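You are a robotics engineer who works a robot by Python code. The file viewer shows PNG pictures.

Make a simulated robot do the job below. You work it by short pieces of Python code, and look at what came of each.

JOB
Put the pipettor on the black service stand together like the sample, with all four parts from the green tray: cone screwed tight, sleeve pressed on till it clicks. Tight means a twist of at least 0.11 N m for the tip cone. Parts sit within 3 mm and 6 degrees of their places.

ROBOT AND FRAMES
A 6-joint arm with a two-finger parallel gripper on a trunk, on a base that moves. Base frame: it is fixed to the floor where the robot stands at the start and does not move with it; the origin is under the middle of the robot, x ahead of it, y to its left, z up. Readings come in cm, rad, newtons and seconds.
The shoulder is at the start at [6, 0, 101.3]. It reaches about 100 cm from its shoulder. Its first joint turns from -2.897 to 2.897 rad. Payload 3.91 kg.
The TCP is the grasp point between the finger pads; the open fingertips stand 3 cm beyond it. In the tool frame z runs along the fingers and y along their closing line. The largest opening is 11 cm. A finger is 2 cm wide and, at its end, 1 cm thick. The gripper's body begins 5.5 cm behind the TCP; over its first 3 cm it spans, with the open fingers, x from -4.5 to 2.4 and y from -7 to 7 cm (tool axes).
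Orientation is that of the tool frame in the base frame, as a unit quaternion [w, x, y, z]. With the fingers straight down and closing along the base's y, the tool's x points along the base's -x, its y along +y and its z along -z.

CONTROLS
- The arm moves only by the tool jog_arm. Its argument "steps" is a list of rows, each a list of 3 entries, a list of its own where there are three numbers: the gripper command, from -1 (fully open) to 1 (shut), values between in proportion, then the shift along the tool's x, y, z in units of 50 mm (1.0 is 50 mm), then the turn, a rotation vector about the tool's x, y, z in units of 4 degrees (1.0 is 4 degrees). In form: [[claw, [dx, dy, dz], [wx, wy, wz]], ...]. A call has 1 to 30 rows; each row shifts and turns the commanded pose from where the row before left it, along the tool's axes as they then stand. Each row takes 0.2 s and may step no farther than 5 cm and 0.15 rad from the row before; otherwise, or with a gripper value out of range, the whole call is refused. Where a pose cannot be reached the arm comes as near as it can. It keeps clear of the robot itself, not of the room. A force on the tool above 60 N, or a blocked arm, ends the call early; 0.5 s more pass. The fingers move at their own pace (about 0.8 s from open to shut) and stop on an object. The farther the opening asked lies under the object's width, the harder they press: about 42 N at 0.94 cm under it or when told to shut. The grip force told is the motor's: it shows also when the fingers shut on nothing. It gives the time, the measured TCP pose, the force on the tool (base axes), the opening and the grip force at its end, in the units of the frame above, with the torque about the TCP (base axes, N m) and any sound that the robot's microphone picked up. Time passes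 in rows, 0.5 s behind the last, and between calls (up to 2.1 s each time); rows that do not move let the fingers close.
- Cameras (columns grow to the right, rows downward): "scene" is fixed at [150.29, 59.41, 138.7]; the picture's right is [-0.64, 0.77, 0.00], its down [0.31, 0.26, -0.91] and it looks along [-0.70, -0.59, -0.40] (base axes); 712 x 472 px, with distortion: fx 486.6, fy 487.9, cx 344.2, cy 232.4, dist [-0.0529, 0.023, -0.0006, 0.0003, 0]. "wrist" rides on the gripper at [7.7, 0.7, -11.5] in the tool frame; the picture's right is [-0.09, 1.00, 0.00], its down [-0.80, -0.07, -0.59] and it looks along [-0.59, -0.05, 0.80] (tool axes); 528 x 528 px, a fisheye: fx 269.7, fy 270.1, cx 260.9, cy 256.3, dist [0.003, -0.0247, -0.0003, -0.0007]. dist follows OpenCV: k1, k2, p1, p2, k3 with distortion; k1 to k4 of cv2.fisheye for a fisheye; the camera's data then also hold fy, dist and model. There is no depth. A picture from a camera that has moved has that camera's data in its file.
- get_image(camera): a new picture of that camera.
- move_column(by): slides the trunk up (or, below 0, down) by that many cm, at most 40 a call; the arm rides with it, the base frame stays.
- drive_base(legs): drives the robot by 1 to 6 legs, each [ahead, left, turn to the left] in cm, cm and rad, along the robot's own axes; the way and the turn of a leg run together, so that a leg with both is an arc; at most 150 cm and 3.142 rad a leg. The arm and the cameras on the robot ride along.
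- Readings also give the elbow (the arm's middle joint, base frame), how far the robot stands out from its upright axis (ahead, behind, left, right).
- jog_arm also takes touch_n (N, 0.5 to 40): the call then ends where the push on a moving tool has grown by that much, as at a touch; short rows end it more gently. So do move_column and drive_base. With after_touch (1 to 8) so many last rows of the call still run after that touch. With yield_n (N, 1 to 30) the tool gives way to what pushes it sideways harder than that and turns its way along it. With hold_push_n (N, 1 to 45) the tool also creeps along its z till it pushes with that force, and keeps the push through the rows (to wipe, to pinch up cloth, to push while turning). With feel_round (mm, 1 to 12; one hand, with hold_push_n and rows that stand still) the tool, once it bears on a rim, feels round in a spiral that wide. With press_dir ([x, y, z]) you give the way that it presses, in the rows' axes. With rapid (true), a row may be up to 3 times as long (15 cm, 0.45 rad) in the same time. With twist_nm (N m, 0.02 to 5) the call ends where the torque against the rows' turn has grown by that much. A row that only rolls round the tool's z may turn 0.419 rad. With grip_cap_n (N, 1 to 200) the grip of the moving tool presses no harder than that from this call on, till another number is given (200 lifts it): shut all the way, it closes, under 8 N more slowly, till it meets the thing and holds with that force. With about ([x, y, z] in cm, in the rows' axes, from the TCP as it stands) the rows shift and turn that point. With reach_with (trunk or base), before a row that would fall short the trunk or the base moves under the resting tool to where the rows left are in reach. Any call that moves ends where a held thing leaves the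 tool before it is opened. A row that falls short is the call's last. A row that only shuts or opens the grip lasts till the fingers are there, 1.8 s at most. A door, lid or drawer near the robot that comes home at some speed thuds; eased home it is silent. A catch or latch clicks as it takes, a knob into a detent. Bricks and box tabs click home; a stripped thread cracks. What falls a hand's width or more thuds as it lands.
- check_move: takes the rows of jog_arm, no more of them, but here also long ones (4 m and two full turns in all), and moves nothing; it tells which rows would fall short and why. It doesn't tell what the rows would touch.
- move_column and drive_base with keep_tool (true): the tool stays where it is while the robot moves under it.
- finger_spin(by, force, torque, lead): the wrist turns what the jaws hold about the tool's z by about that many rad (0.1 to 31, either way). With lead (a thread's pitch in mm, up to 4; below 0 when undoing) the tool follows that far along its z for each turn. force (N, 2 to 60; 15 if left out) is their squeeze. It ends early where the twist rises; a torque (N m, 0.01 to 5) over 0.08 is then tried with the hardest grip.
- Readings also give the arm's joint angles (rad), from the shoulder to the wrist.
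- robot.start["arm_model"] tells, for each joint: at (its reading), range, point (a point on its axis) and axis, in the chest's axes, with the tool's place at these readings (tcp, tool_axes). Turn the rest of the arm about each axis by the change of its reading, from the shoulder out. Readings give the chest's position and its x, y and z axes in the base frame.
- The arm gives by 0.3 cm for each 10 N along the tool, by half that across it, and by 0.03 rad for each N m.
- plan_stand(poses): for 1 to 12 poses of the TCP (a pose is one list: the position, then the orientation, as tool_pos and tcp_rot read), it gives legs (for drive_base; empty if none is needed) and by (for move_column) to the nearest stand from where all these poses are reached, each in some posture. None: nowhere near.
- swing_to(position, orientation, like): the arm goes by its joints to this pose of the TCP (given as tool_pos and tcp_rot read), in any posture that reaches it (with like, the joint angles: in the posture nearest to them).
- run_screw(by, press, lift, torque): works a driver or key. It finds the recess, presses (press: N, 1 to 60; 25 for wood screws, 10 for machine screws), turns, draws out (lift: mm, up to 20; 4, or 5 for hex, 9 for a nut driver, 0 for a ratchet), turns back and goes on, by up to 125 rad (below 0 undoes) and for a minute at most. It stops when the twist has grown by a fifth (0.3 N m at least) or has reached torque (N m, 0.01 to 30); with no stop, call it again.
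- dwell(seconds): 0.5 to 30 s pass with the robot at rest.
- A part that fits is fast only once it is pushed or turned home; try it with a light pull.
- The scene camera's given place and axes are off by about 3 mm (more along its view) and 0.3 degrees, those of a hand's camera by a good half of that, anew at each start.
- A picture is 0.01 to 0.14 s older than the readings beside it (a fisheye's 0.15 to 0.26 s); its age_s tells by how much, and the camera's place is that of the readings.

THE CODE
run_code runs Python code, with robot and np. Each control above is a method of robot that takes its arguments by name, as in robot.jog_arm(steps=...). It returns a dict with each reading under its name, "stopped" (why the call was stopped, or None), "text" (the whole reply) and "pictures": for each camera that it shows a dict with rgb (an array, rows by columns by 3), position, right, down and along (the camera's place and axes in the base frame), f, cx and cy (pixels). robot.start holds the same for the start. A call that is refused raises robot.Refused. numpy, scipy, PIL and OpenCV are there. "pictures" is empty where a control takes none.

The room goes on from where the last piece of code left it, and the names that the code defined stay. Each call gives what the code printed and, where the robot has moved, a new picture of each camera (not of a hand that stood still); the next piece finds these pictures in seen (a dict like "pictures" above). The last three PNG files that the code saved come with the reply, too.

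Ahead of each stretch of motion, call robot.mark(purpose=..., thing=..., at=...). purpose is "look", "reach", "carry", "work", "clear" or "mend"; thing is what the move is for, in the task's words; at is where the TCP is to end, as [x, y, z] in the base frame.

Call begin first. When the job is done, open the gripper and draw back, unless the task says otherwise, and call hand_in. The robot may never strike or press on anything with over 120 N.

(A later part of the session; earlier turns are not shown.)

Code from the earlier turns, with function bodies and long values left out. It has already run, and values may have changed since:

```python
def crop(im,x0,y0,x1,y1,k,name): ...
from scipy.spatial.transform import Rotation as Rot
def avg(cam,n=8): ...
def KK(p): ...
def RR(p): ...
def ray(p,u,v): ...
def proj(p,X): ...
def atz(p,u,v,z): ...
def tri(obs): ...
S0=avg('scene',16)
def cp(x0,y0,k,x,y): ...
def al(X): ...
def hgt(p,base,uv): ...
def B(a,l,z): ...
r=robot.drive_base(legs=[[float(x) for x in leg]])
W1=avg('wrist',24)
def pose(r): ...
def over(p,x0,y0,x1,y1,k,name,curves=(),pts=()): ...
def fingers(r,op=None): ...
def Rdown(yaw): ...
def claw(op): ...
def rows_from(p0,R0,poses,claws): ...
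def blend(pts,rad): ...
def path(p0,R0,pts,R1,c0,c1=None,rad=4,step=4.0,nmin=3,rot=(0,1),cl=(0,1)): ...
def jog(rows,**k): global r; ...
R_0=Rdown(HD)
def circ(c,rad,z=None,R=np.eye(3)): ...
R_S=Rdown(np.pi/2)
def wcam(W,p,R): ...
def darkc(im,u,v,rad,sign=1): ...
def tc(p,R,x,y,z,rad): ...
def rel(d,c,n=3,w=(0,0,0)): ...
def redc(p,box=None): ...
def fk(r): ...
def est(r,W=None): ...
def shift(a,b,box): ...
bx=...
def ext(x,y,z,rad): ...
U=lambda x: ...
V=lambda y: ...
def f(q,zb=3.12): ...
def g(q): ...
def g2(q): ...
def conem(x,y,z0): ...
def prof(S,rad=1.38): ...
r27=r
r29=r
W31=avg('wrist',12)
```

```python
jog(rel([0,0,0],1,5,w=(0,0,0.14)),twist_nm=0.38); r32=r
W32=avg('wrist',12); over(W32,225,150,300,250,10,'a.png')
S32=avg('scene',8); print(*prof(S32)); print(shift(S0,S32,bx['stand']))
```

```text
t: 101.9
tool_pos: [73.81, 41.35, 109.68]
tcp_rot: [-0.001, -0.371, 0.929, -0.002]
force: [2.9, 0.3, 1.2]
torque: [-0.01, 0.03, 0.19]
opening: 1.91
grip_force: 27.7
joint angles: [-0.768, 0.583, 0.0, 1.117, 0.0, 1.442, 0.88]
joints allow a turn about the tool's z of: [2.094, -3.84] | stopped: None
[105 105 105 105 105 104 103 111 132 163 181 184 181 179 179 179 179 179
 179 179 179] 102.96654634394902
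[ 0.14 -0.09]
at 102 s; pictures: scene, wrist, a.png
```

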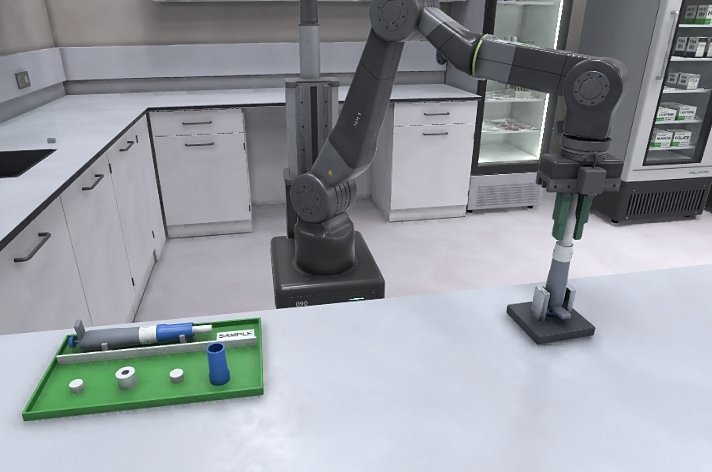

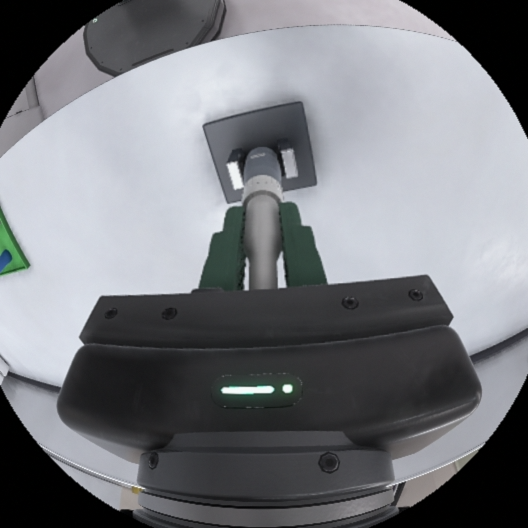

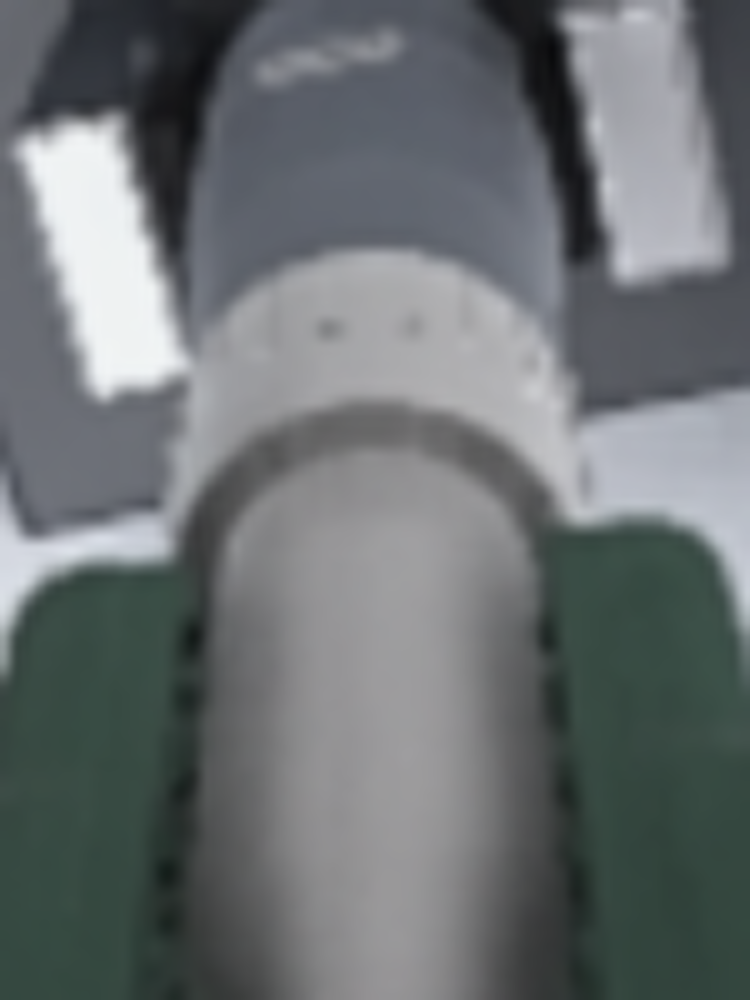

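```python
robot.mark(purpose='clear',thing='tip cone',at=[73.6,41.35,109.7])
jog(rel([0,0,0],claw(4.4),1)); r33=r
p33,R33=est(r33); yaw=np.arctan2(-R33[1,0],-R33[0,0]); e=Rot.from_matrix(Rdown(yaw).T@R33).as_rotvec(); print(p33,yaw,e)
S33=avg('scene',4); print({k:shift(S0,S33,b).tolist() for k,b in bx.items() if k in('sleeve','trayR','stand')})
Rc=Rdown(yaw)@Rot.from_rotvec(e*.7).as_matrix()
tgt=np.array([118.86,9.0,101.0])
rows=path(p33,Rc,[np.r_[p33[:2],122],np.r_[tgt[:2],111],tgt],R_0,claw(4.4),rad=[(4,8),(14,8)],rot=(.15,.85),step=4.4)
ck=robot.check_move(steps=rows)['text']; print(len(rows),ck)
if r33['opening']>3.8 and ck.startswith('every'):
    robot.mark(purpose='reach',thing='blue sleeve',at=[118.86,9.0,95.7])
    jog(rows); r34=r; W34=avg('wrist',24); S34=avg('scene',8)
    p34,R34=est(r34); print(p34,Rot.from_matrix(R_0.T@R34).as_rotvec())
    VT=wcam(W34,np.zeros(3),np.eye(3)); z0=p34[2]-90.4
    def slv(x,y,z0): return [circ([x,y,z0-h],rr) for h,rr in ((0,1.48),(5.6,1.25),(5.6,.95))]
    over(VT,220,140,305,240,10,'a.png',slv(-.1,.1,z0))
    over(S34,535,180,600,285,11,'b.png')
```

```text
t: 102.6
tool_pos: [73.6, 41.45, 109.75]
tcp_rot: [0.0, -0.367, 0.93, -0.002]
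force: [-0.1, 0.6, -0.3]
mean force: [0.69, -0.25, -0.05]
torque: [-0.03, -0.03, 0.0]
opening: 4.4
grip_force: 0.0
joint angles: [-0.768, 0.585, 0.0, 1.117, 0.0, 1.443, 0.89]
joints allow a turn about the tool's z of: [2.094, -3.84] | stopped: None
[ 73.577  41.412 109.651] 0.751518450165587 [ 0.003  0.002 -0.   ]
{'trayR': [0.4000000059604645, -0.07999999821186066], 'sleeve': [0.3700000047683716, -0.05999999865889549], 'stand': [0.14000000059604645, -0.07000000029802322]}
20 every row is in reach
t: 107.8
tool_pos: [118.97, 9.02, 100.95]
tcp_rot: [0.001, -0.425, 0.905, 0.002]
force: [0.8, 0.1, 0.3]
torque: [-0.02, 0.01, 0.02]
opening: 4.4
grip_force: 0.0
joint angles: [0.307, 0.616, 0.0, 1.325, 0.002, 1.197, -0.312]
joints allow a turn about the tool's z of: [3.316, -2.618] | stopped: None
[118.88    9.054 100.969] [-0.001 -0.003  0.001]
at 108 s; pictures: scene, wrist, a.png, b.png
```

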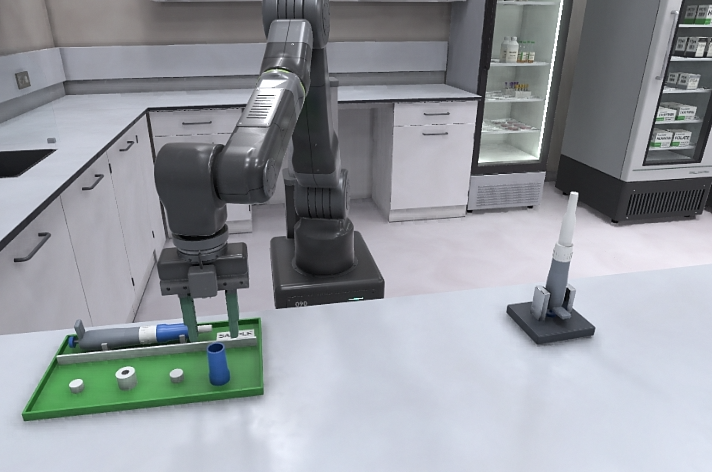

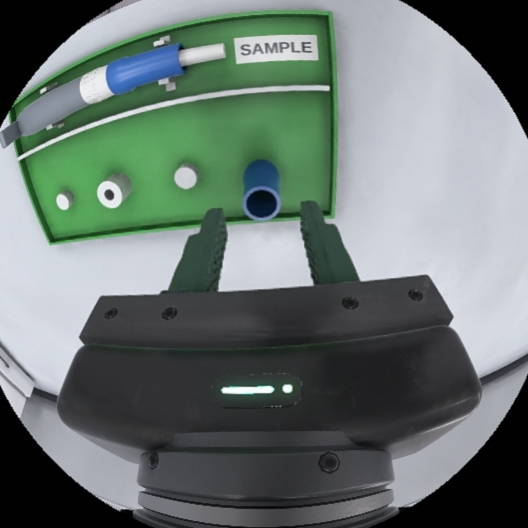

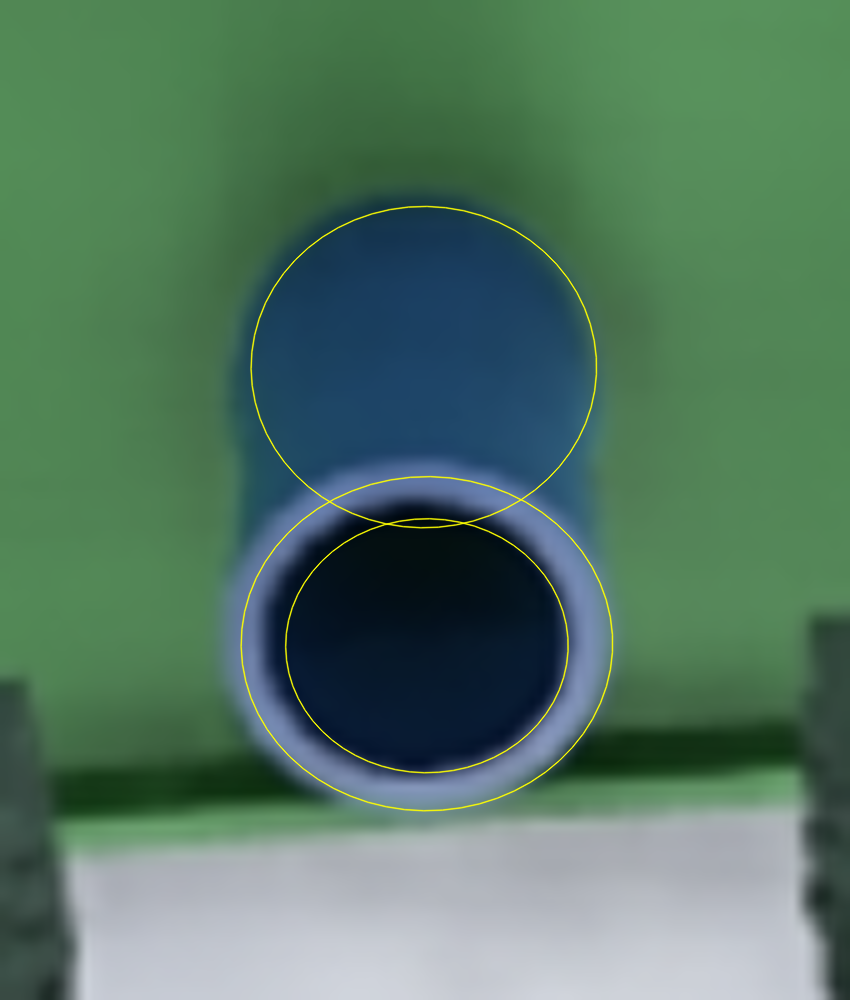

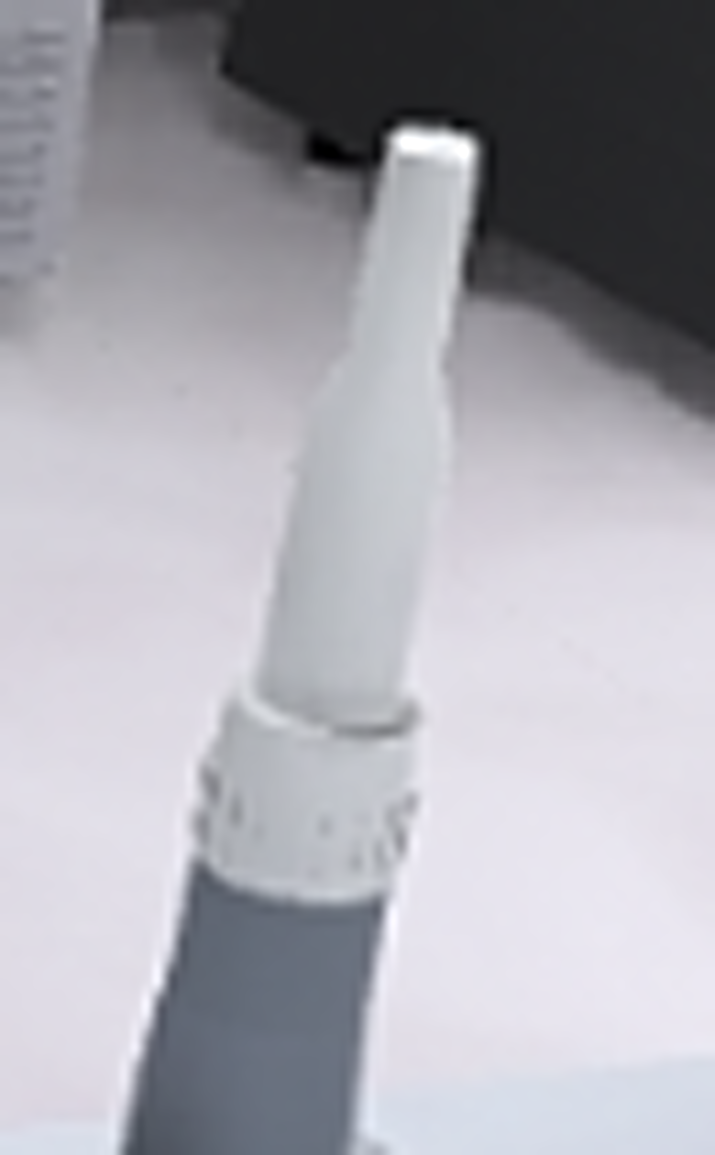

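```python
rows=path(np.zeros(3),np.eye(3),[np.array([.07,-.05,5.3])],np.eye(3),claw(4.4),step=2)+rel([0,0,0],1,1)
jog(rows,grip_cap_n=40); r35=r; W35=avg('wrist',24); S35=avg('scene',8)
p35,R35=est(r35); print(p35,Rot.from_matrix(R_0.T@R35).as_rotvec())
VT=wcam(W35,np.zeros(3),np.eye(3)); z0=p35[2]-90.4
over(VT,215,170,310,295,9,'a.png',slv(-.1,.1,z0))
over(S35,185,310,255,400,11,'b.png')
```

```text
t: 109.9
tool_pos: [119.09, 8.93, 95.8]
tcp_rot: [0.0, -0.425, 0.905, 0.002]
force: [0.3, 0.5, 0.1]
torque: [-0.01, -0.01, 0.01]
opening: 2.45
grip_force: 42.0
joint angles: [0.311, 0.684, 0.0, 1.381, 0.003, 1.077, -0.318]
joints allow a turn about the tool's z of: [3.316, -2.618] | stopped: None
[118.99    8.917  95.746] [-0.003 -0.001  0.   ]
at 110 s; pictures: scene, wrist, a.png, b.png
```

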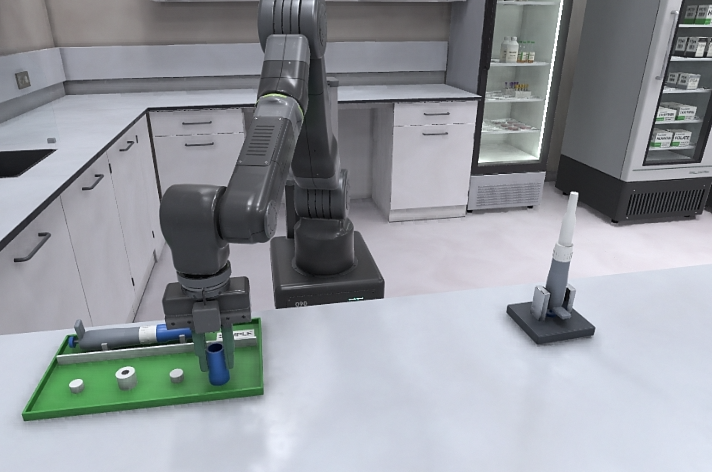

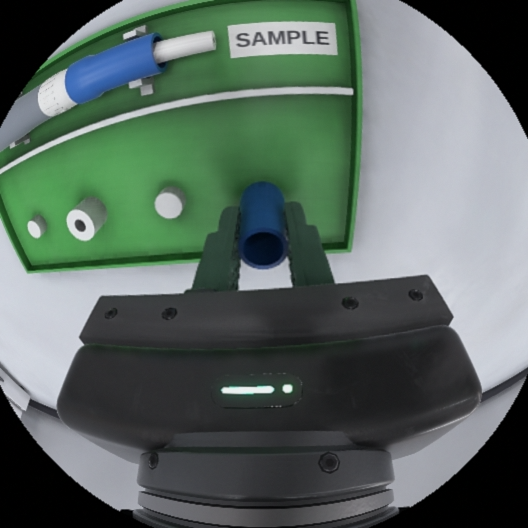

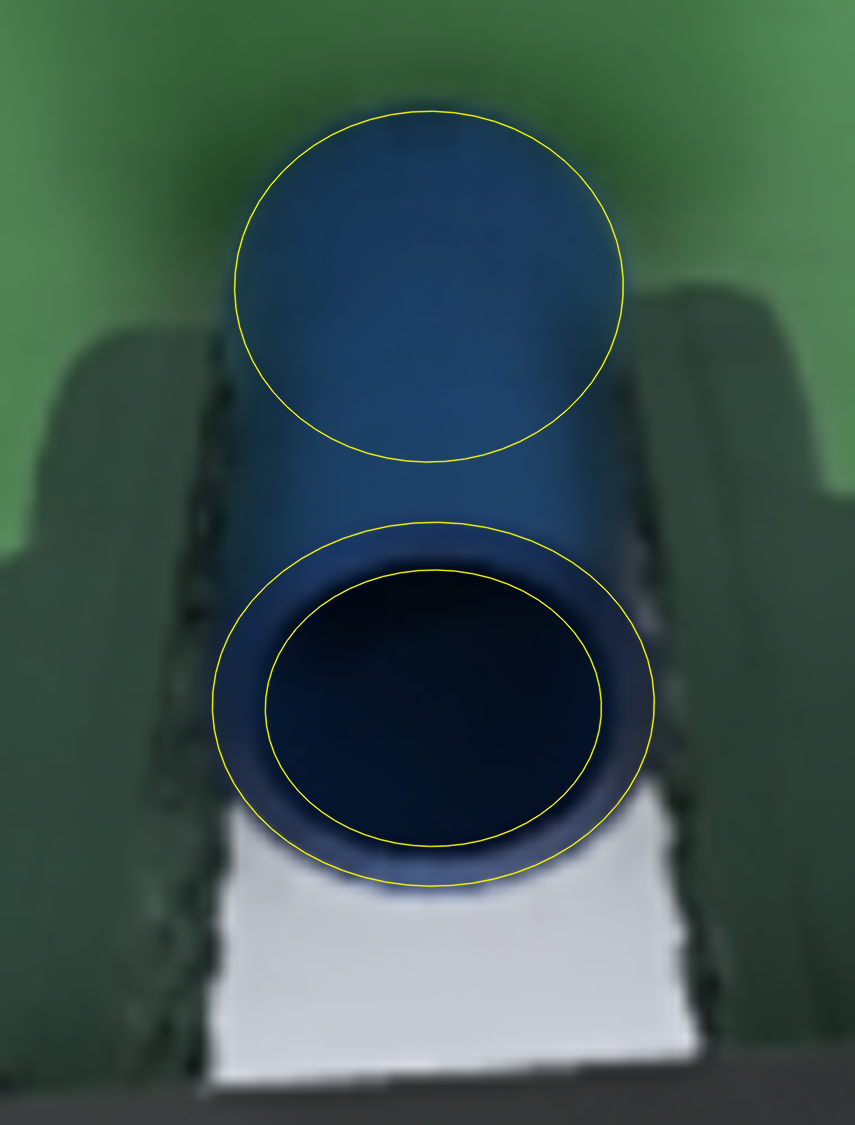

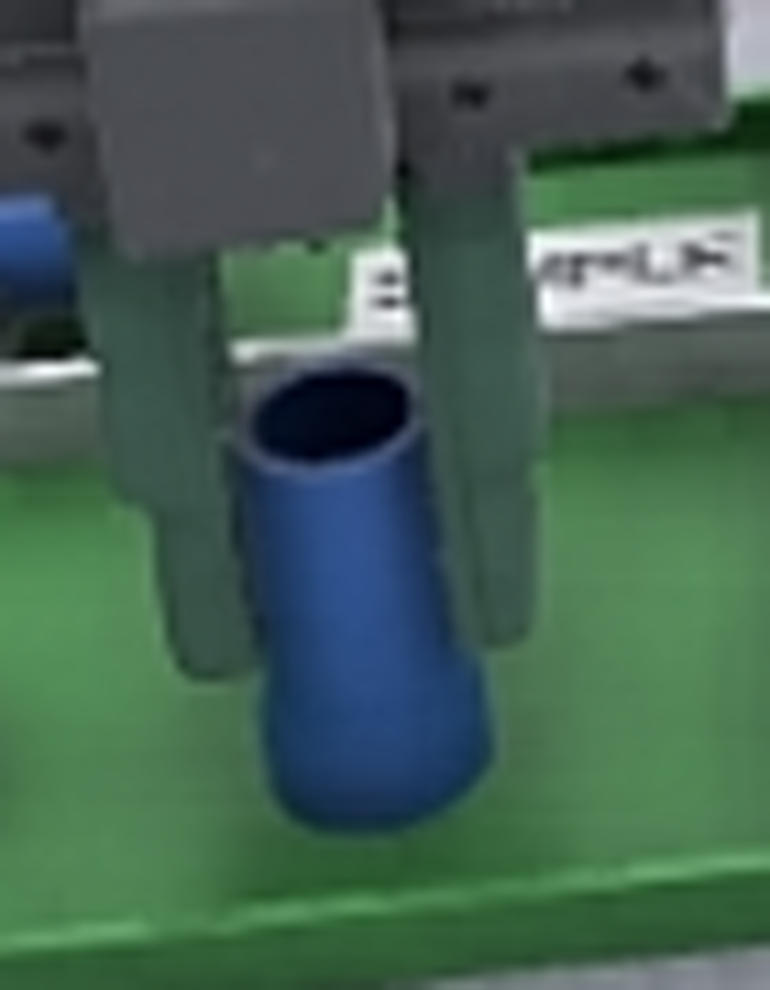

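```python
AX=np.array([73.59,41.32])
Rc=R_0@Rot.from_rotvec([-0.001,-0.001,0.0005]).as_matrix()
tgt=np.r_[AX,121.0]
robot.mark(purpose='carry',thing='blue sleeve onto the tip cone',at=[*AX.tolist(),111.3])
rows=path(p35,Rc,[np.r_[p35[:2],113],np.r_[AX,126],tgt],R_S,1,rad=[(12,14),(9,4.5)],rot=(.15,.9),step=4.3)
ck=robot.check_move(steps=rows)['text']; print(len(rows),ck)
Wp=blend([p35,np.r_[p35[:2],113],np.r_[AX,126],tgt],[(12,14),(9,4.5)]); print([(round(np.linalg.norm(w[:2]-AX),1),round(w[2],1)) for w in Wp[-21::3]])
if ck.startswith('every row'):
    jog(rows); r36=r; W36=avg('wrist',24); S36=avg('scene',8)
    p36,R36=est(r36); print(p36,Rot.from_matrix(R_S.T@R36).as_rotvec())
    VT=wcam(W36,np.zeros(3),np.eye(3)); z0=p36[2]-103.05
    over(VT,225,120,300,220,12,'a.png',[circ([-.1,.1,z0-h],rr) for h,rr in ((2.6,1.35),(2.6,1.07),(6.8,1.0),(11.2,.57))])
    over(S36,540,150,605,270,11,'b.png',[tc(p36,R36,-.1,0,z,rr) for z,rr in ((5.35,1.5),(z0-11.2,.57),(z0-2.6,1.35),(z0,1.4))])
```

```text
20 every row is in reach
[(np.float64(8.8), np.float64(124.0)), (np.float64(6.2), np.float64(124.4)), (np.float64(4.1), np.float64(124.6)), (np.float64(2.4), np.float64(124.4)), (np.float64(1.2), np.float64(123.9)), (np.float64(0.4), np.float64(123.1)), (np.float64(0.0), np.float64(122.0))]
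t: 115.1
tool_pos: [73.45, 41.23, 121.01]
tcp_rot: [-0.002, 0.707, -0.707, 0.0]
force: [-0.1, 0.3, 0.0]
torque: [0.02, -0.02, -0.02]
opening: 2.45
grip_force: 41.4
joint angles: [-0.771, 0.545, 0.0, 0.864, -0.002, 1.731, 0.07]
joints allow a turn about the tool's z of: [2.793, -2.967] | stopped: None
[ 73.478  41.26  120.973] [ 0.003 -0.001 -0.001]
at 115 s; pictures: scene, wrist, a.png, b.png
```

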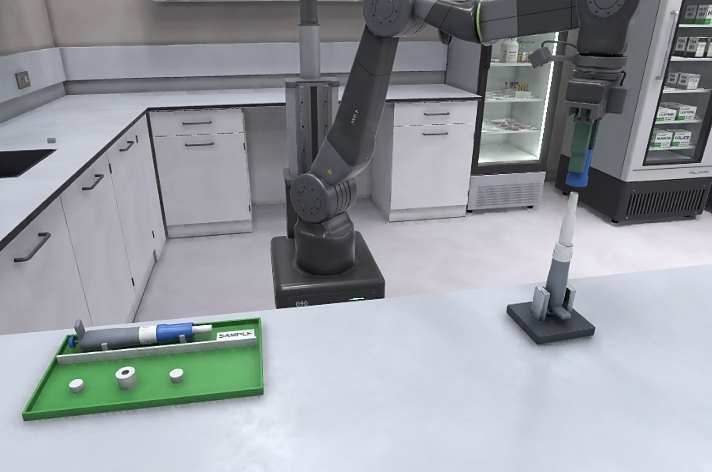

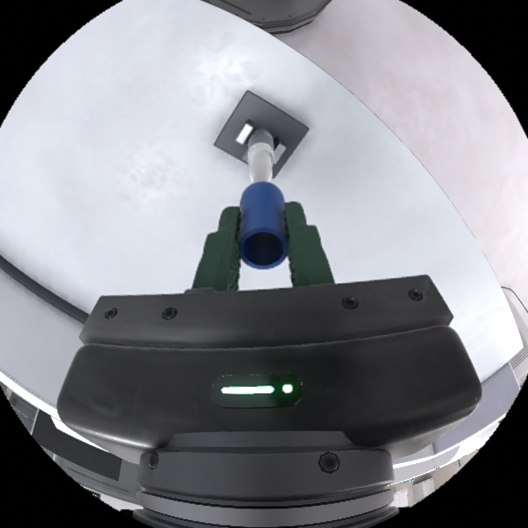

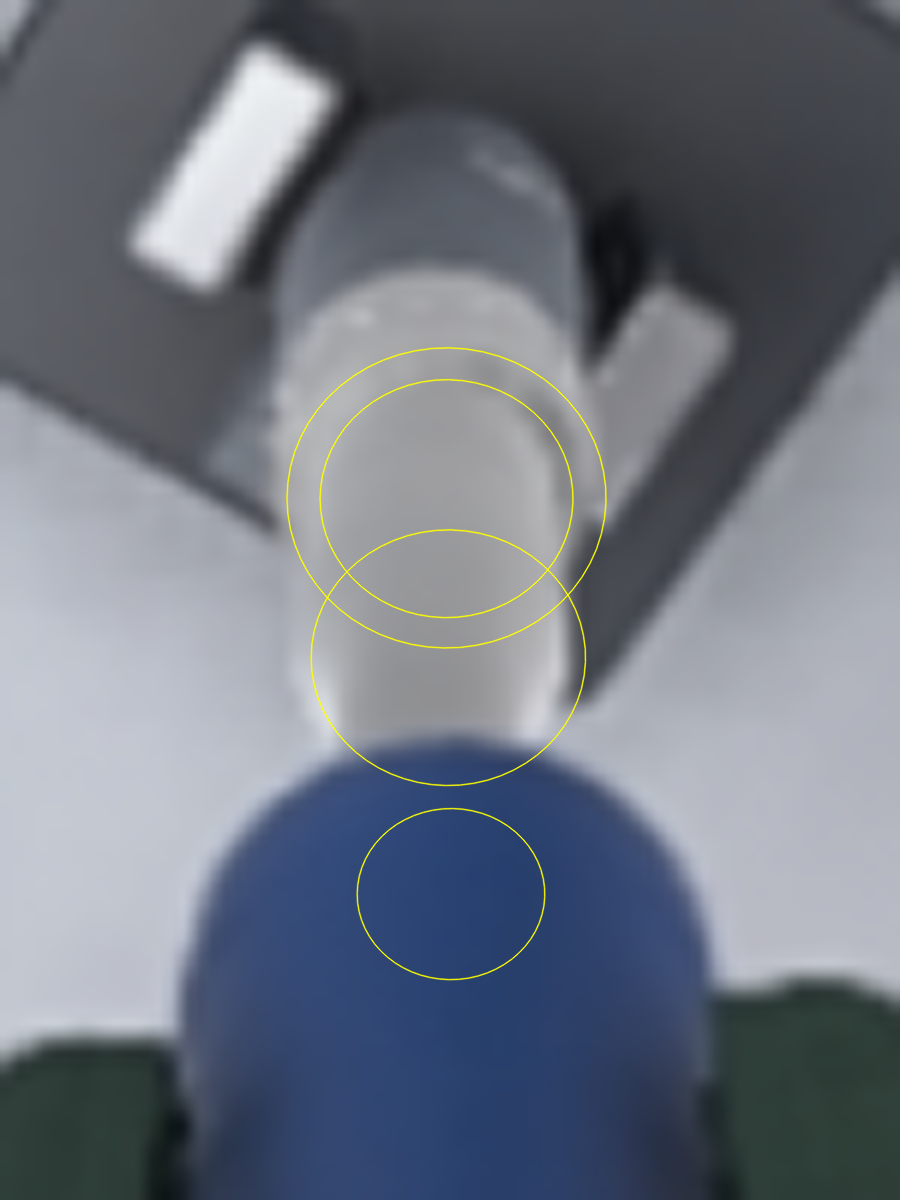

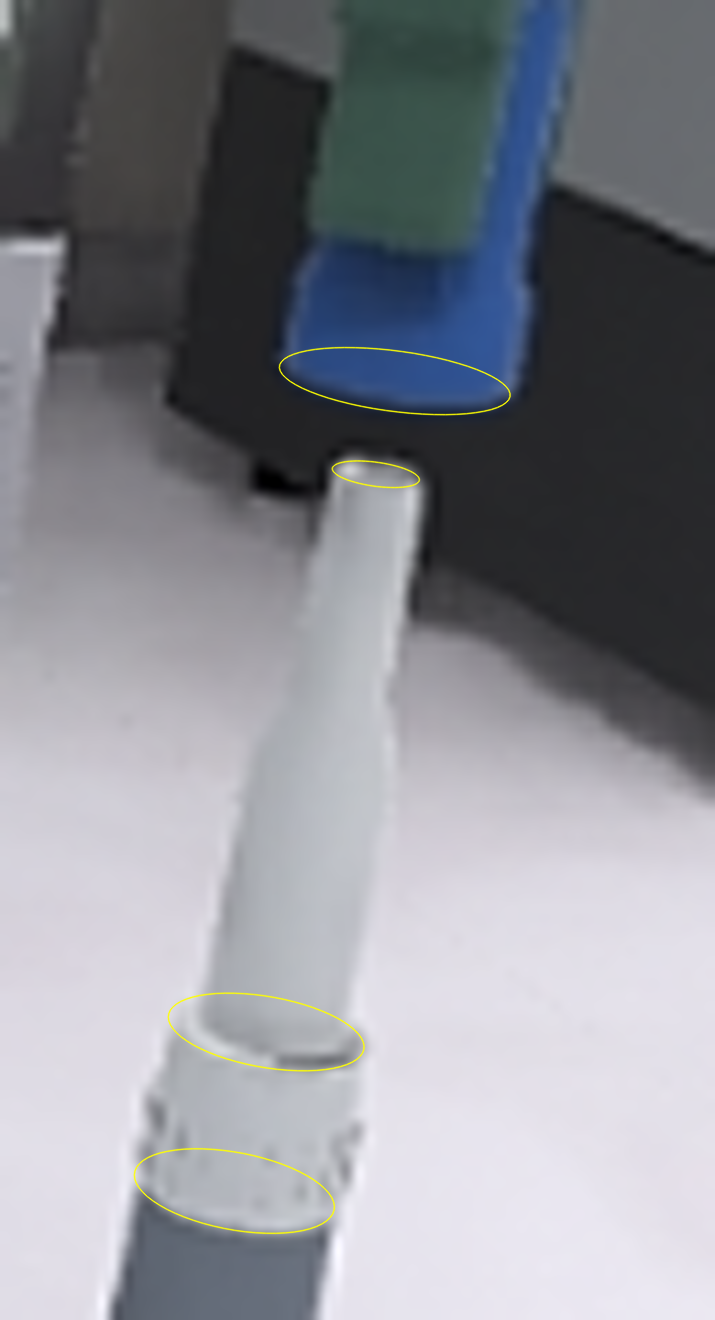

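```python
jog(rel([0.01,-0.10,1.0],1,2)+rel([0,0,8.0],1,16)+rel([0,0,1.2],1,4),touch_n=6); r37=r; W37=avg('wrist',16); S37=avg('scene',8)
p37,R37=est(r37); print(p37,Rot.from_matrix(R_S.T@R37).as_rotvec())
over(W37,215,140,310,295,7,'a.png')
over(S37,540,205,600,285,14,'b.png')
```

```text
t: 120.3
tool_pos: [73.56, 41.22, 110.96]
tcp_rot: [-0.001, 0.707, -0.707, -0.002]
force: [0.1, 2.9, -1.7]
torque: [0.04, 0.04, 0.0]
opening: 2.45
grip_force: 41.9
joint angles: [-0.768, 0.569, 0.0, 1.103, 0.0, 1.463, 0.068]
joints allow a turn about the tool's z of: [2.793, -2.967]
heard: snap
stopped in row 22: the force on the tool changed by as much as was asked; the commanded pose now lies on the row's line, as far along as the tool got | stopped: stopped in row 22: the force on the tool changed by as much as was asked; the commanded pose now lies on the row's line, as far along as the tool got
[ 73.575  41.252 110.942] [-0.    -0.005 -0.001]
at 120 s; pictures: scene, wrist, a.png, b.png
```

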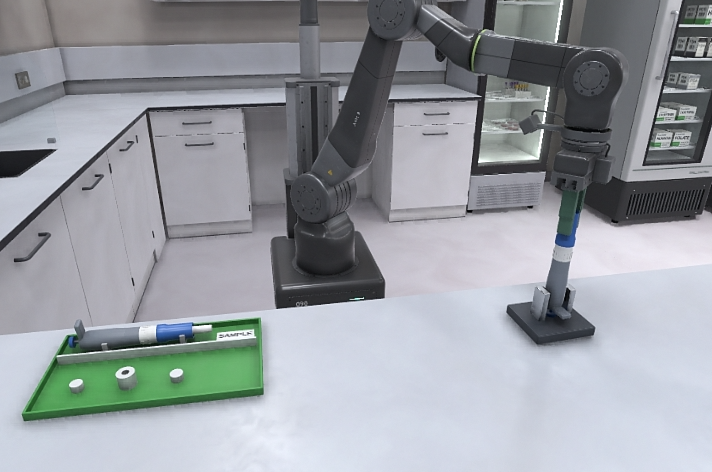

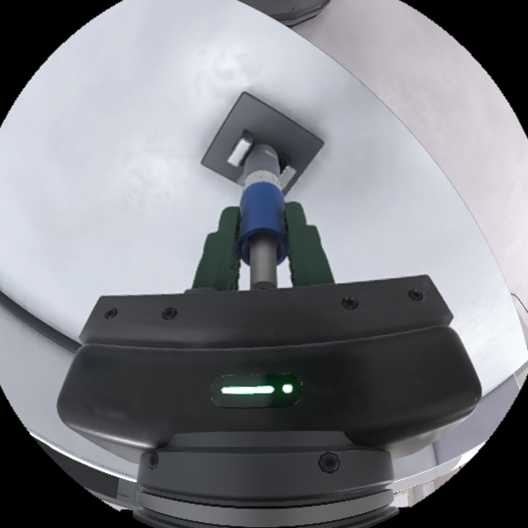

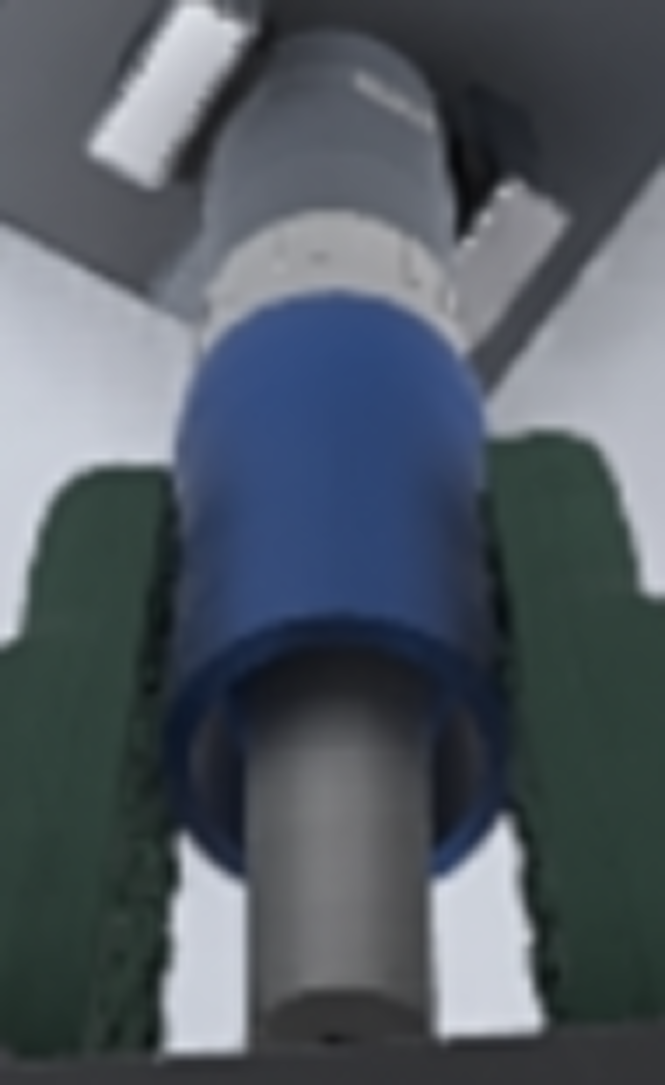

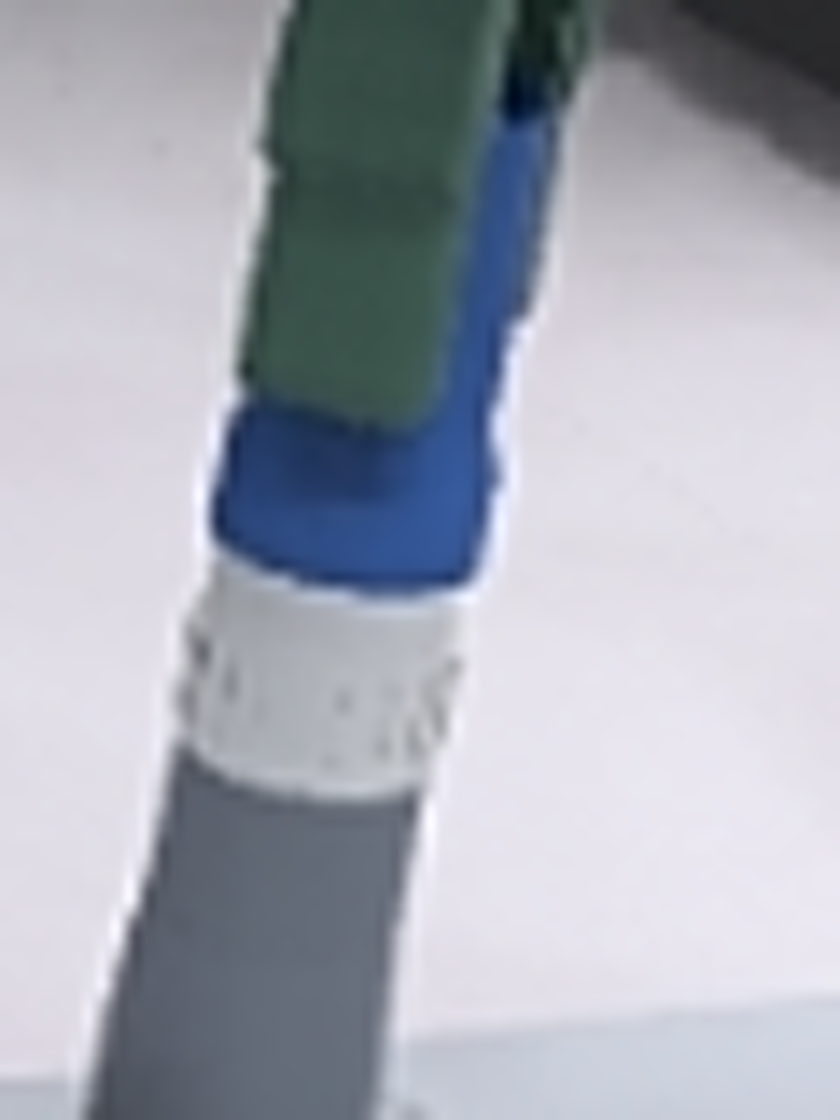

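```python
robot.mark(purpose='work',thing='sleeve, pressed home and tried with a light pull',at=[73.58,41.28,110.95])
jog(rel([-0.03,0,0.1],1,1)+rel([0,0,0],1,4),hold_push_n=15); r38=r; S38=avg('scene',6); print(est(r38)[0],shift(S37,S38,(552,225,582,255)))
F=r38.get('mean force',r38['force'])[2]
jog(rel([0,0,-(F+2.5)*0.03],1,3)+rel([0,0,0],1,3)); r39=r; S39=avg('scene',6); print(est(r39)[0],shift(S37,S39,(552,225,582,255)))
over(S39,540,205,600,285,14,'b.png')
```

```text
t: 121.5
tool_pos: [73.58, 41.23, 110.95]
tcp_rot: [0.0, 0.707, -0.707, -0.002]
force: [-0.1, 2.4, 13.2]
mean force: [-0.17, 3.62, 15.76]
torque: [0.1, 0.05, -0.02]
opening: 2.45
grip_force: 42.1
joint angles: [-0.768, 0.572, 0.0, 1.1, 0.002, 1.464, 0.066]
joints allow a turn about the tool's z of: [2.793, -2.967] | stopped: None
[ 73.6    41.285 110.957] [-0.    0.01]
t: 122.7
tool_pos: [73.58, 41.22, 110.96]
tcp_rot: [-0.001, 0.707, -0.707, -0.002]
force: [-2.2, 2.4, 3.5]
mean force: [-0.32, 2.75, 3.89]
torque: [-0.02, -0.01, 0.02]
opening: 2.45
grip_force: 41.8
joint angles: [-0.768, 0.569, 0.0, 1.103, 0.002, 1.463, 0.066]
joints allow a turn about the tool's z of: [2.793, -2.967] | stopped: None
[ 73.584  41.264 110.967] [-0.03  0.01]
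at 123 s; pictures: scene, wrist, b.png
```

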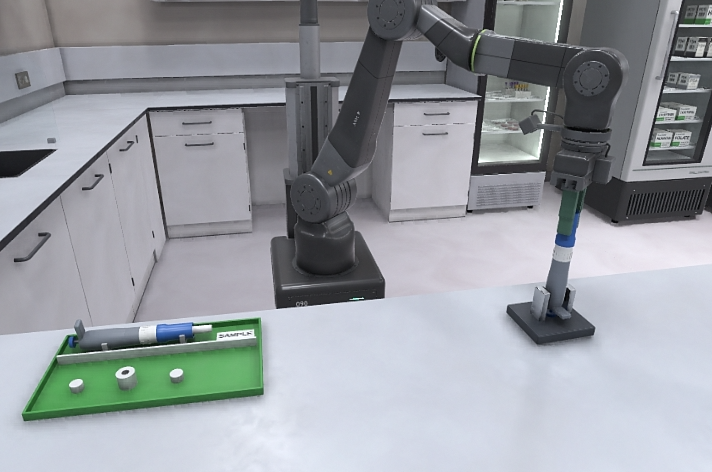

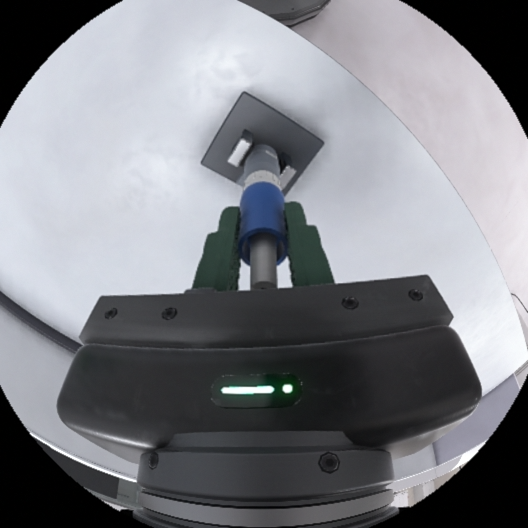

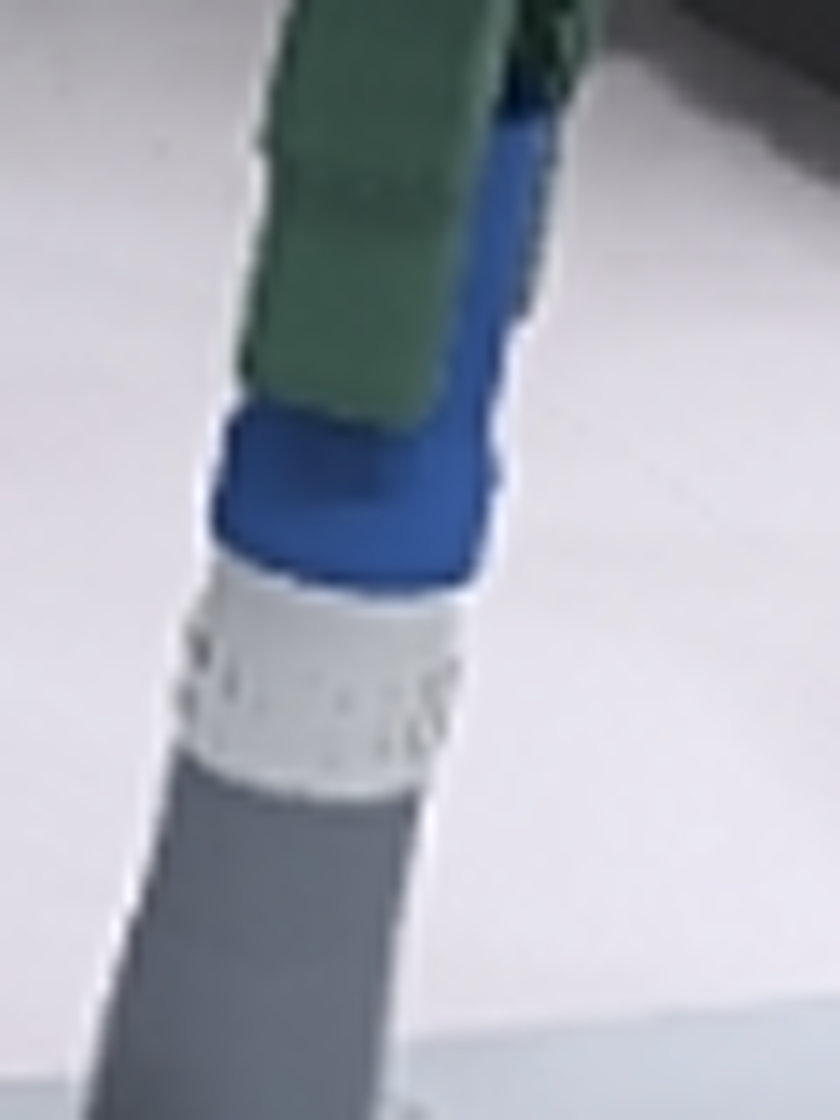

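```python
jog(rel([0,0,-0.34],1,2)+rel([0,0,0],1,3)); r40=r; S40=avg('scene',6); print(est(r40)[0],shift(S37,S40,(552,225,582,255)))
```

```text
t: 123.8
tool_pos: [73.56, 41.21, 110.96]
tcp_rot: [0.001, -0.707, 0.708, 0.002]
force: [1.2, 4.5, -2.7]
mean force: [0.45, 4.27, -2.53]
torque: [0.11, -0.04, -0.02]
opening: 2.45
grip_force: 41.9
joint angles: [-0.768, 0.567, 0.0, 1.107, 0.0, 1.461, 0.068]
joints allow a turn about the tool's z of: [2.793, -2.967] | stopped: None
[ 73.579  41.235 110.878] [-0.09 -0.11]
at 124 s; pictures: scene, wrist
```

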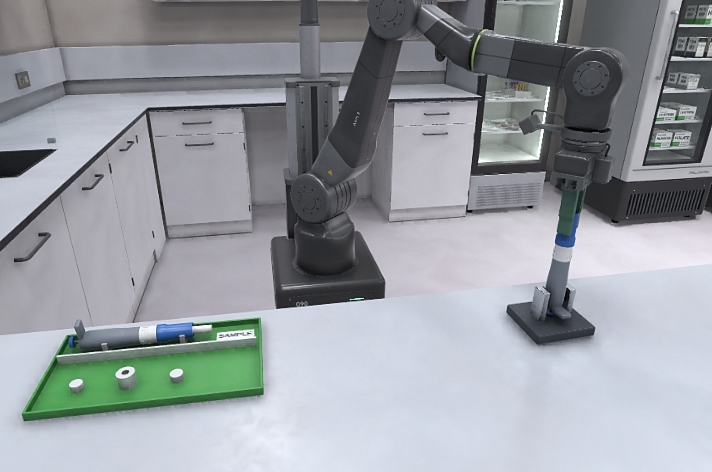

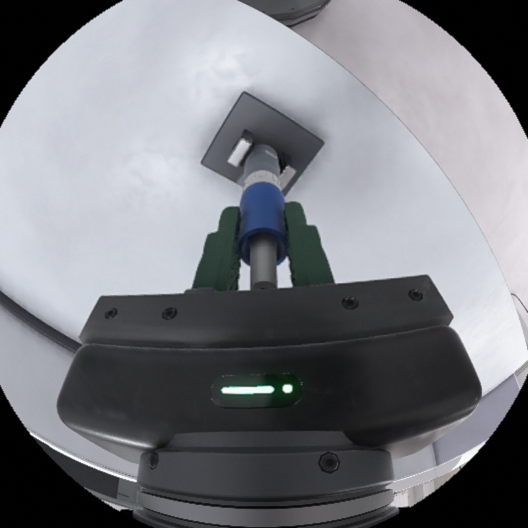

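```python
p=np.array([73.58,41.24,111.05]); tgt=p+np.array([-1,-13,12])
robot.mark(purpose='clear',thing='assembled pipettor',at=tgt.tolist())
jog(rel([0,0,0],claw(6),1)+path(p,R_S,[p+[0,0,12],tgt],R_S,claw(6),-1,rad=[(7,9)],cl=(0,.5),step=3.8)); r41=r
S41=avg('scene',8); W41=avg('wrist',16)
print({k:shift(S0,S41,b).tolist() for k,b in bx.items() if k in('trayR','stand')})
# lengths on the sample, from the first look at the tray
sm=[al(atz(W1,*cp(100,110,6,x,y),z))[1] for x,y,z in ((508,305,93.55),(634,290,93.6),(911,262,93.45),(1056,248,92.7))]
print('sample',np.array(sm)-sm[0])
A0=np.array([73.5,41.42,0])
over(S41,535,180,600,285,11,'b.png',[circ(A0,rr,103.05+h) for h,rr in zip(np.array(sm)-sm[0],(1.4,1.5,1.3,.57))])
over(S41,495,180,610,355,6,'a.png')
```

```text
t: 128.2
tool_pos: [72.58, 28.16, 123.23]
tcp_rot: [0.0, 0.707, -0.707, 0.002]
force: [0.9, -0.6, -0.4]
torque: [-0.02, 0.01, -0.03]
opening: 10.95
grip_force: 0.0
joint angles: [-0.815, 0.23, 0.0, 1.218, -0.002, 1.693, 0.115]
joints allow a turn about the tool's z of: [2.793, -2.967] | stopped: None
{'trayR': [0.4300000071525574, -0.07000000029802322], 'stand': [-0.07000000029802322, -0.05999999865889549]}
sample [ 0.     2.722  8.384 11.327]
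at 128 s; pictures: scene, wrist, b.png, a.png
```

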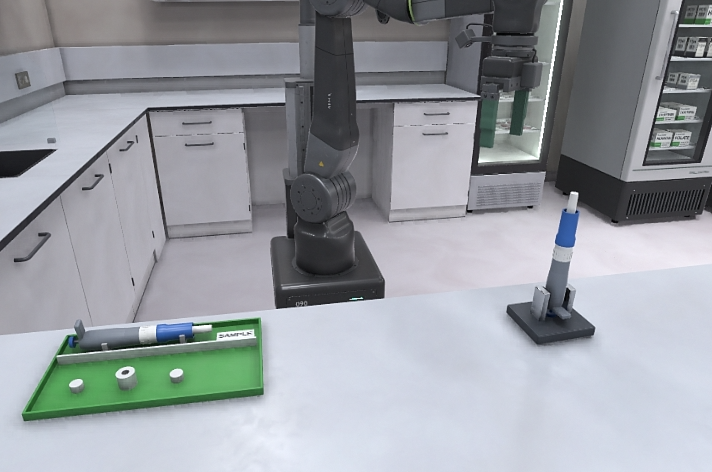

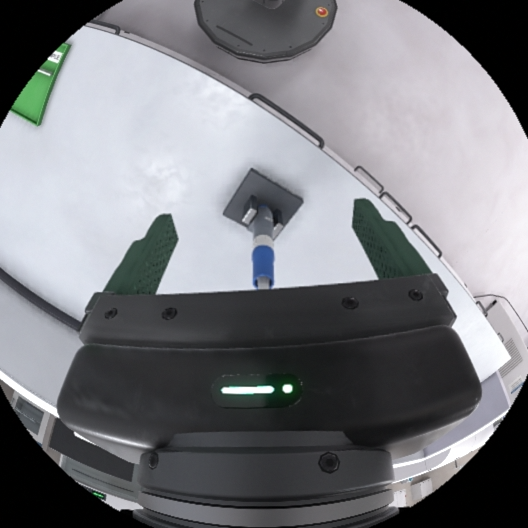

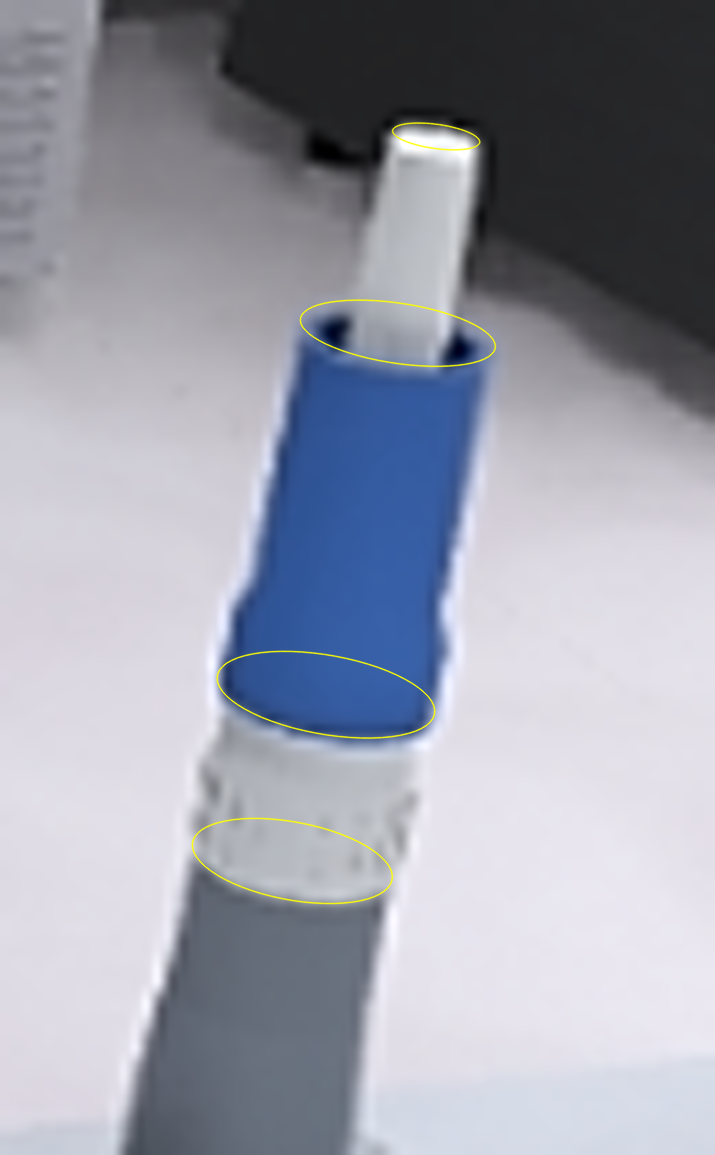

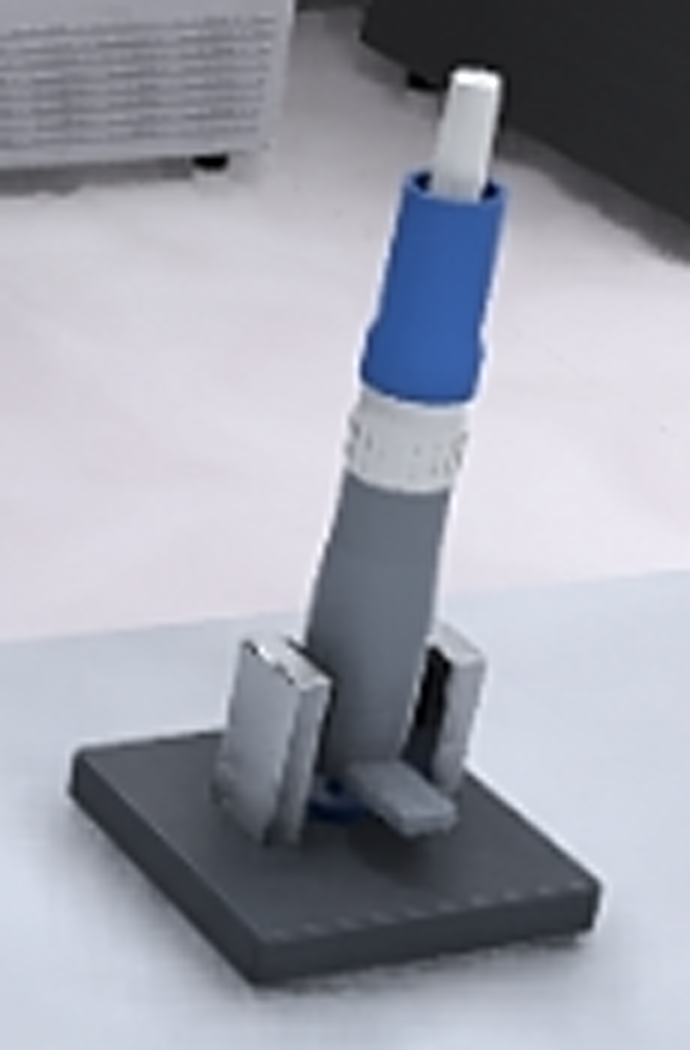

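Request:
hand_in()

```text
Handed in.
```

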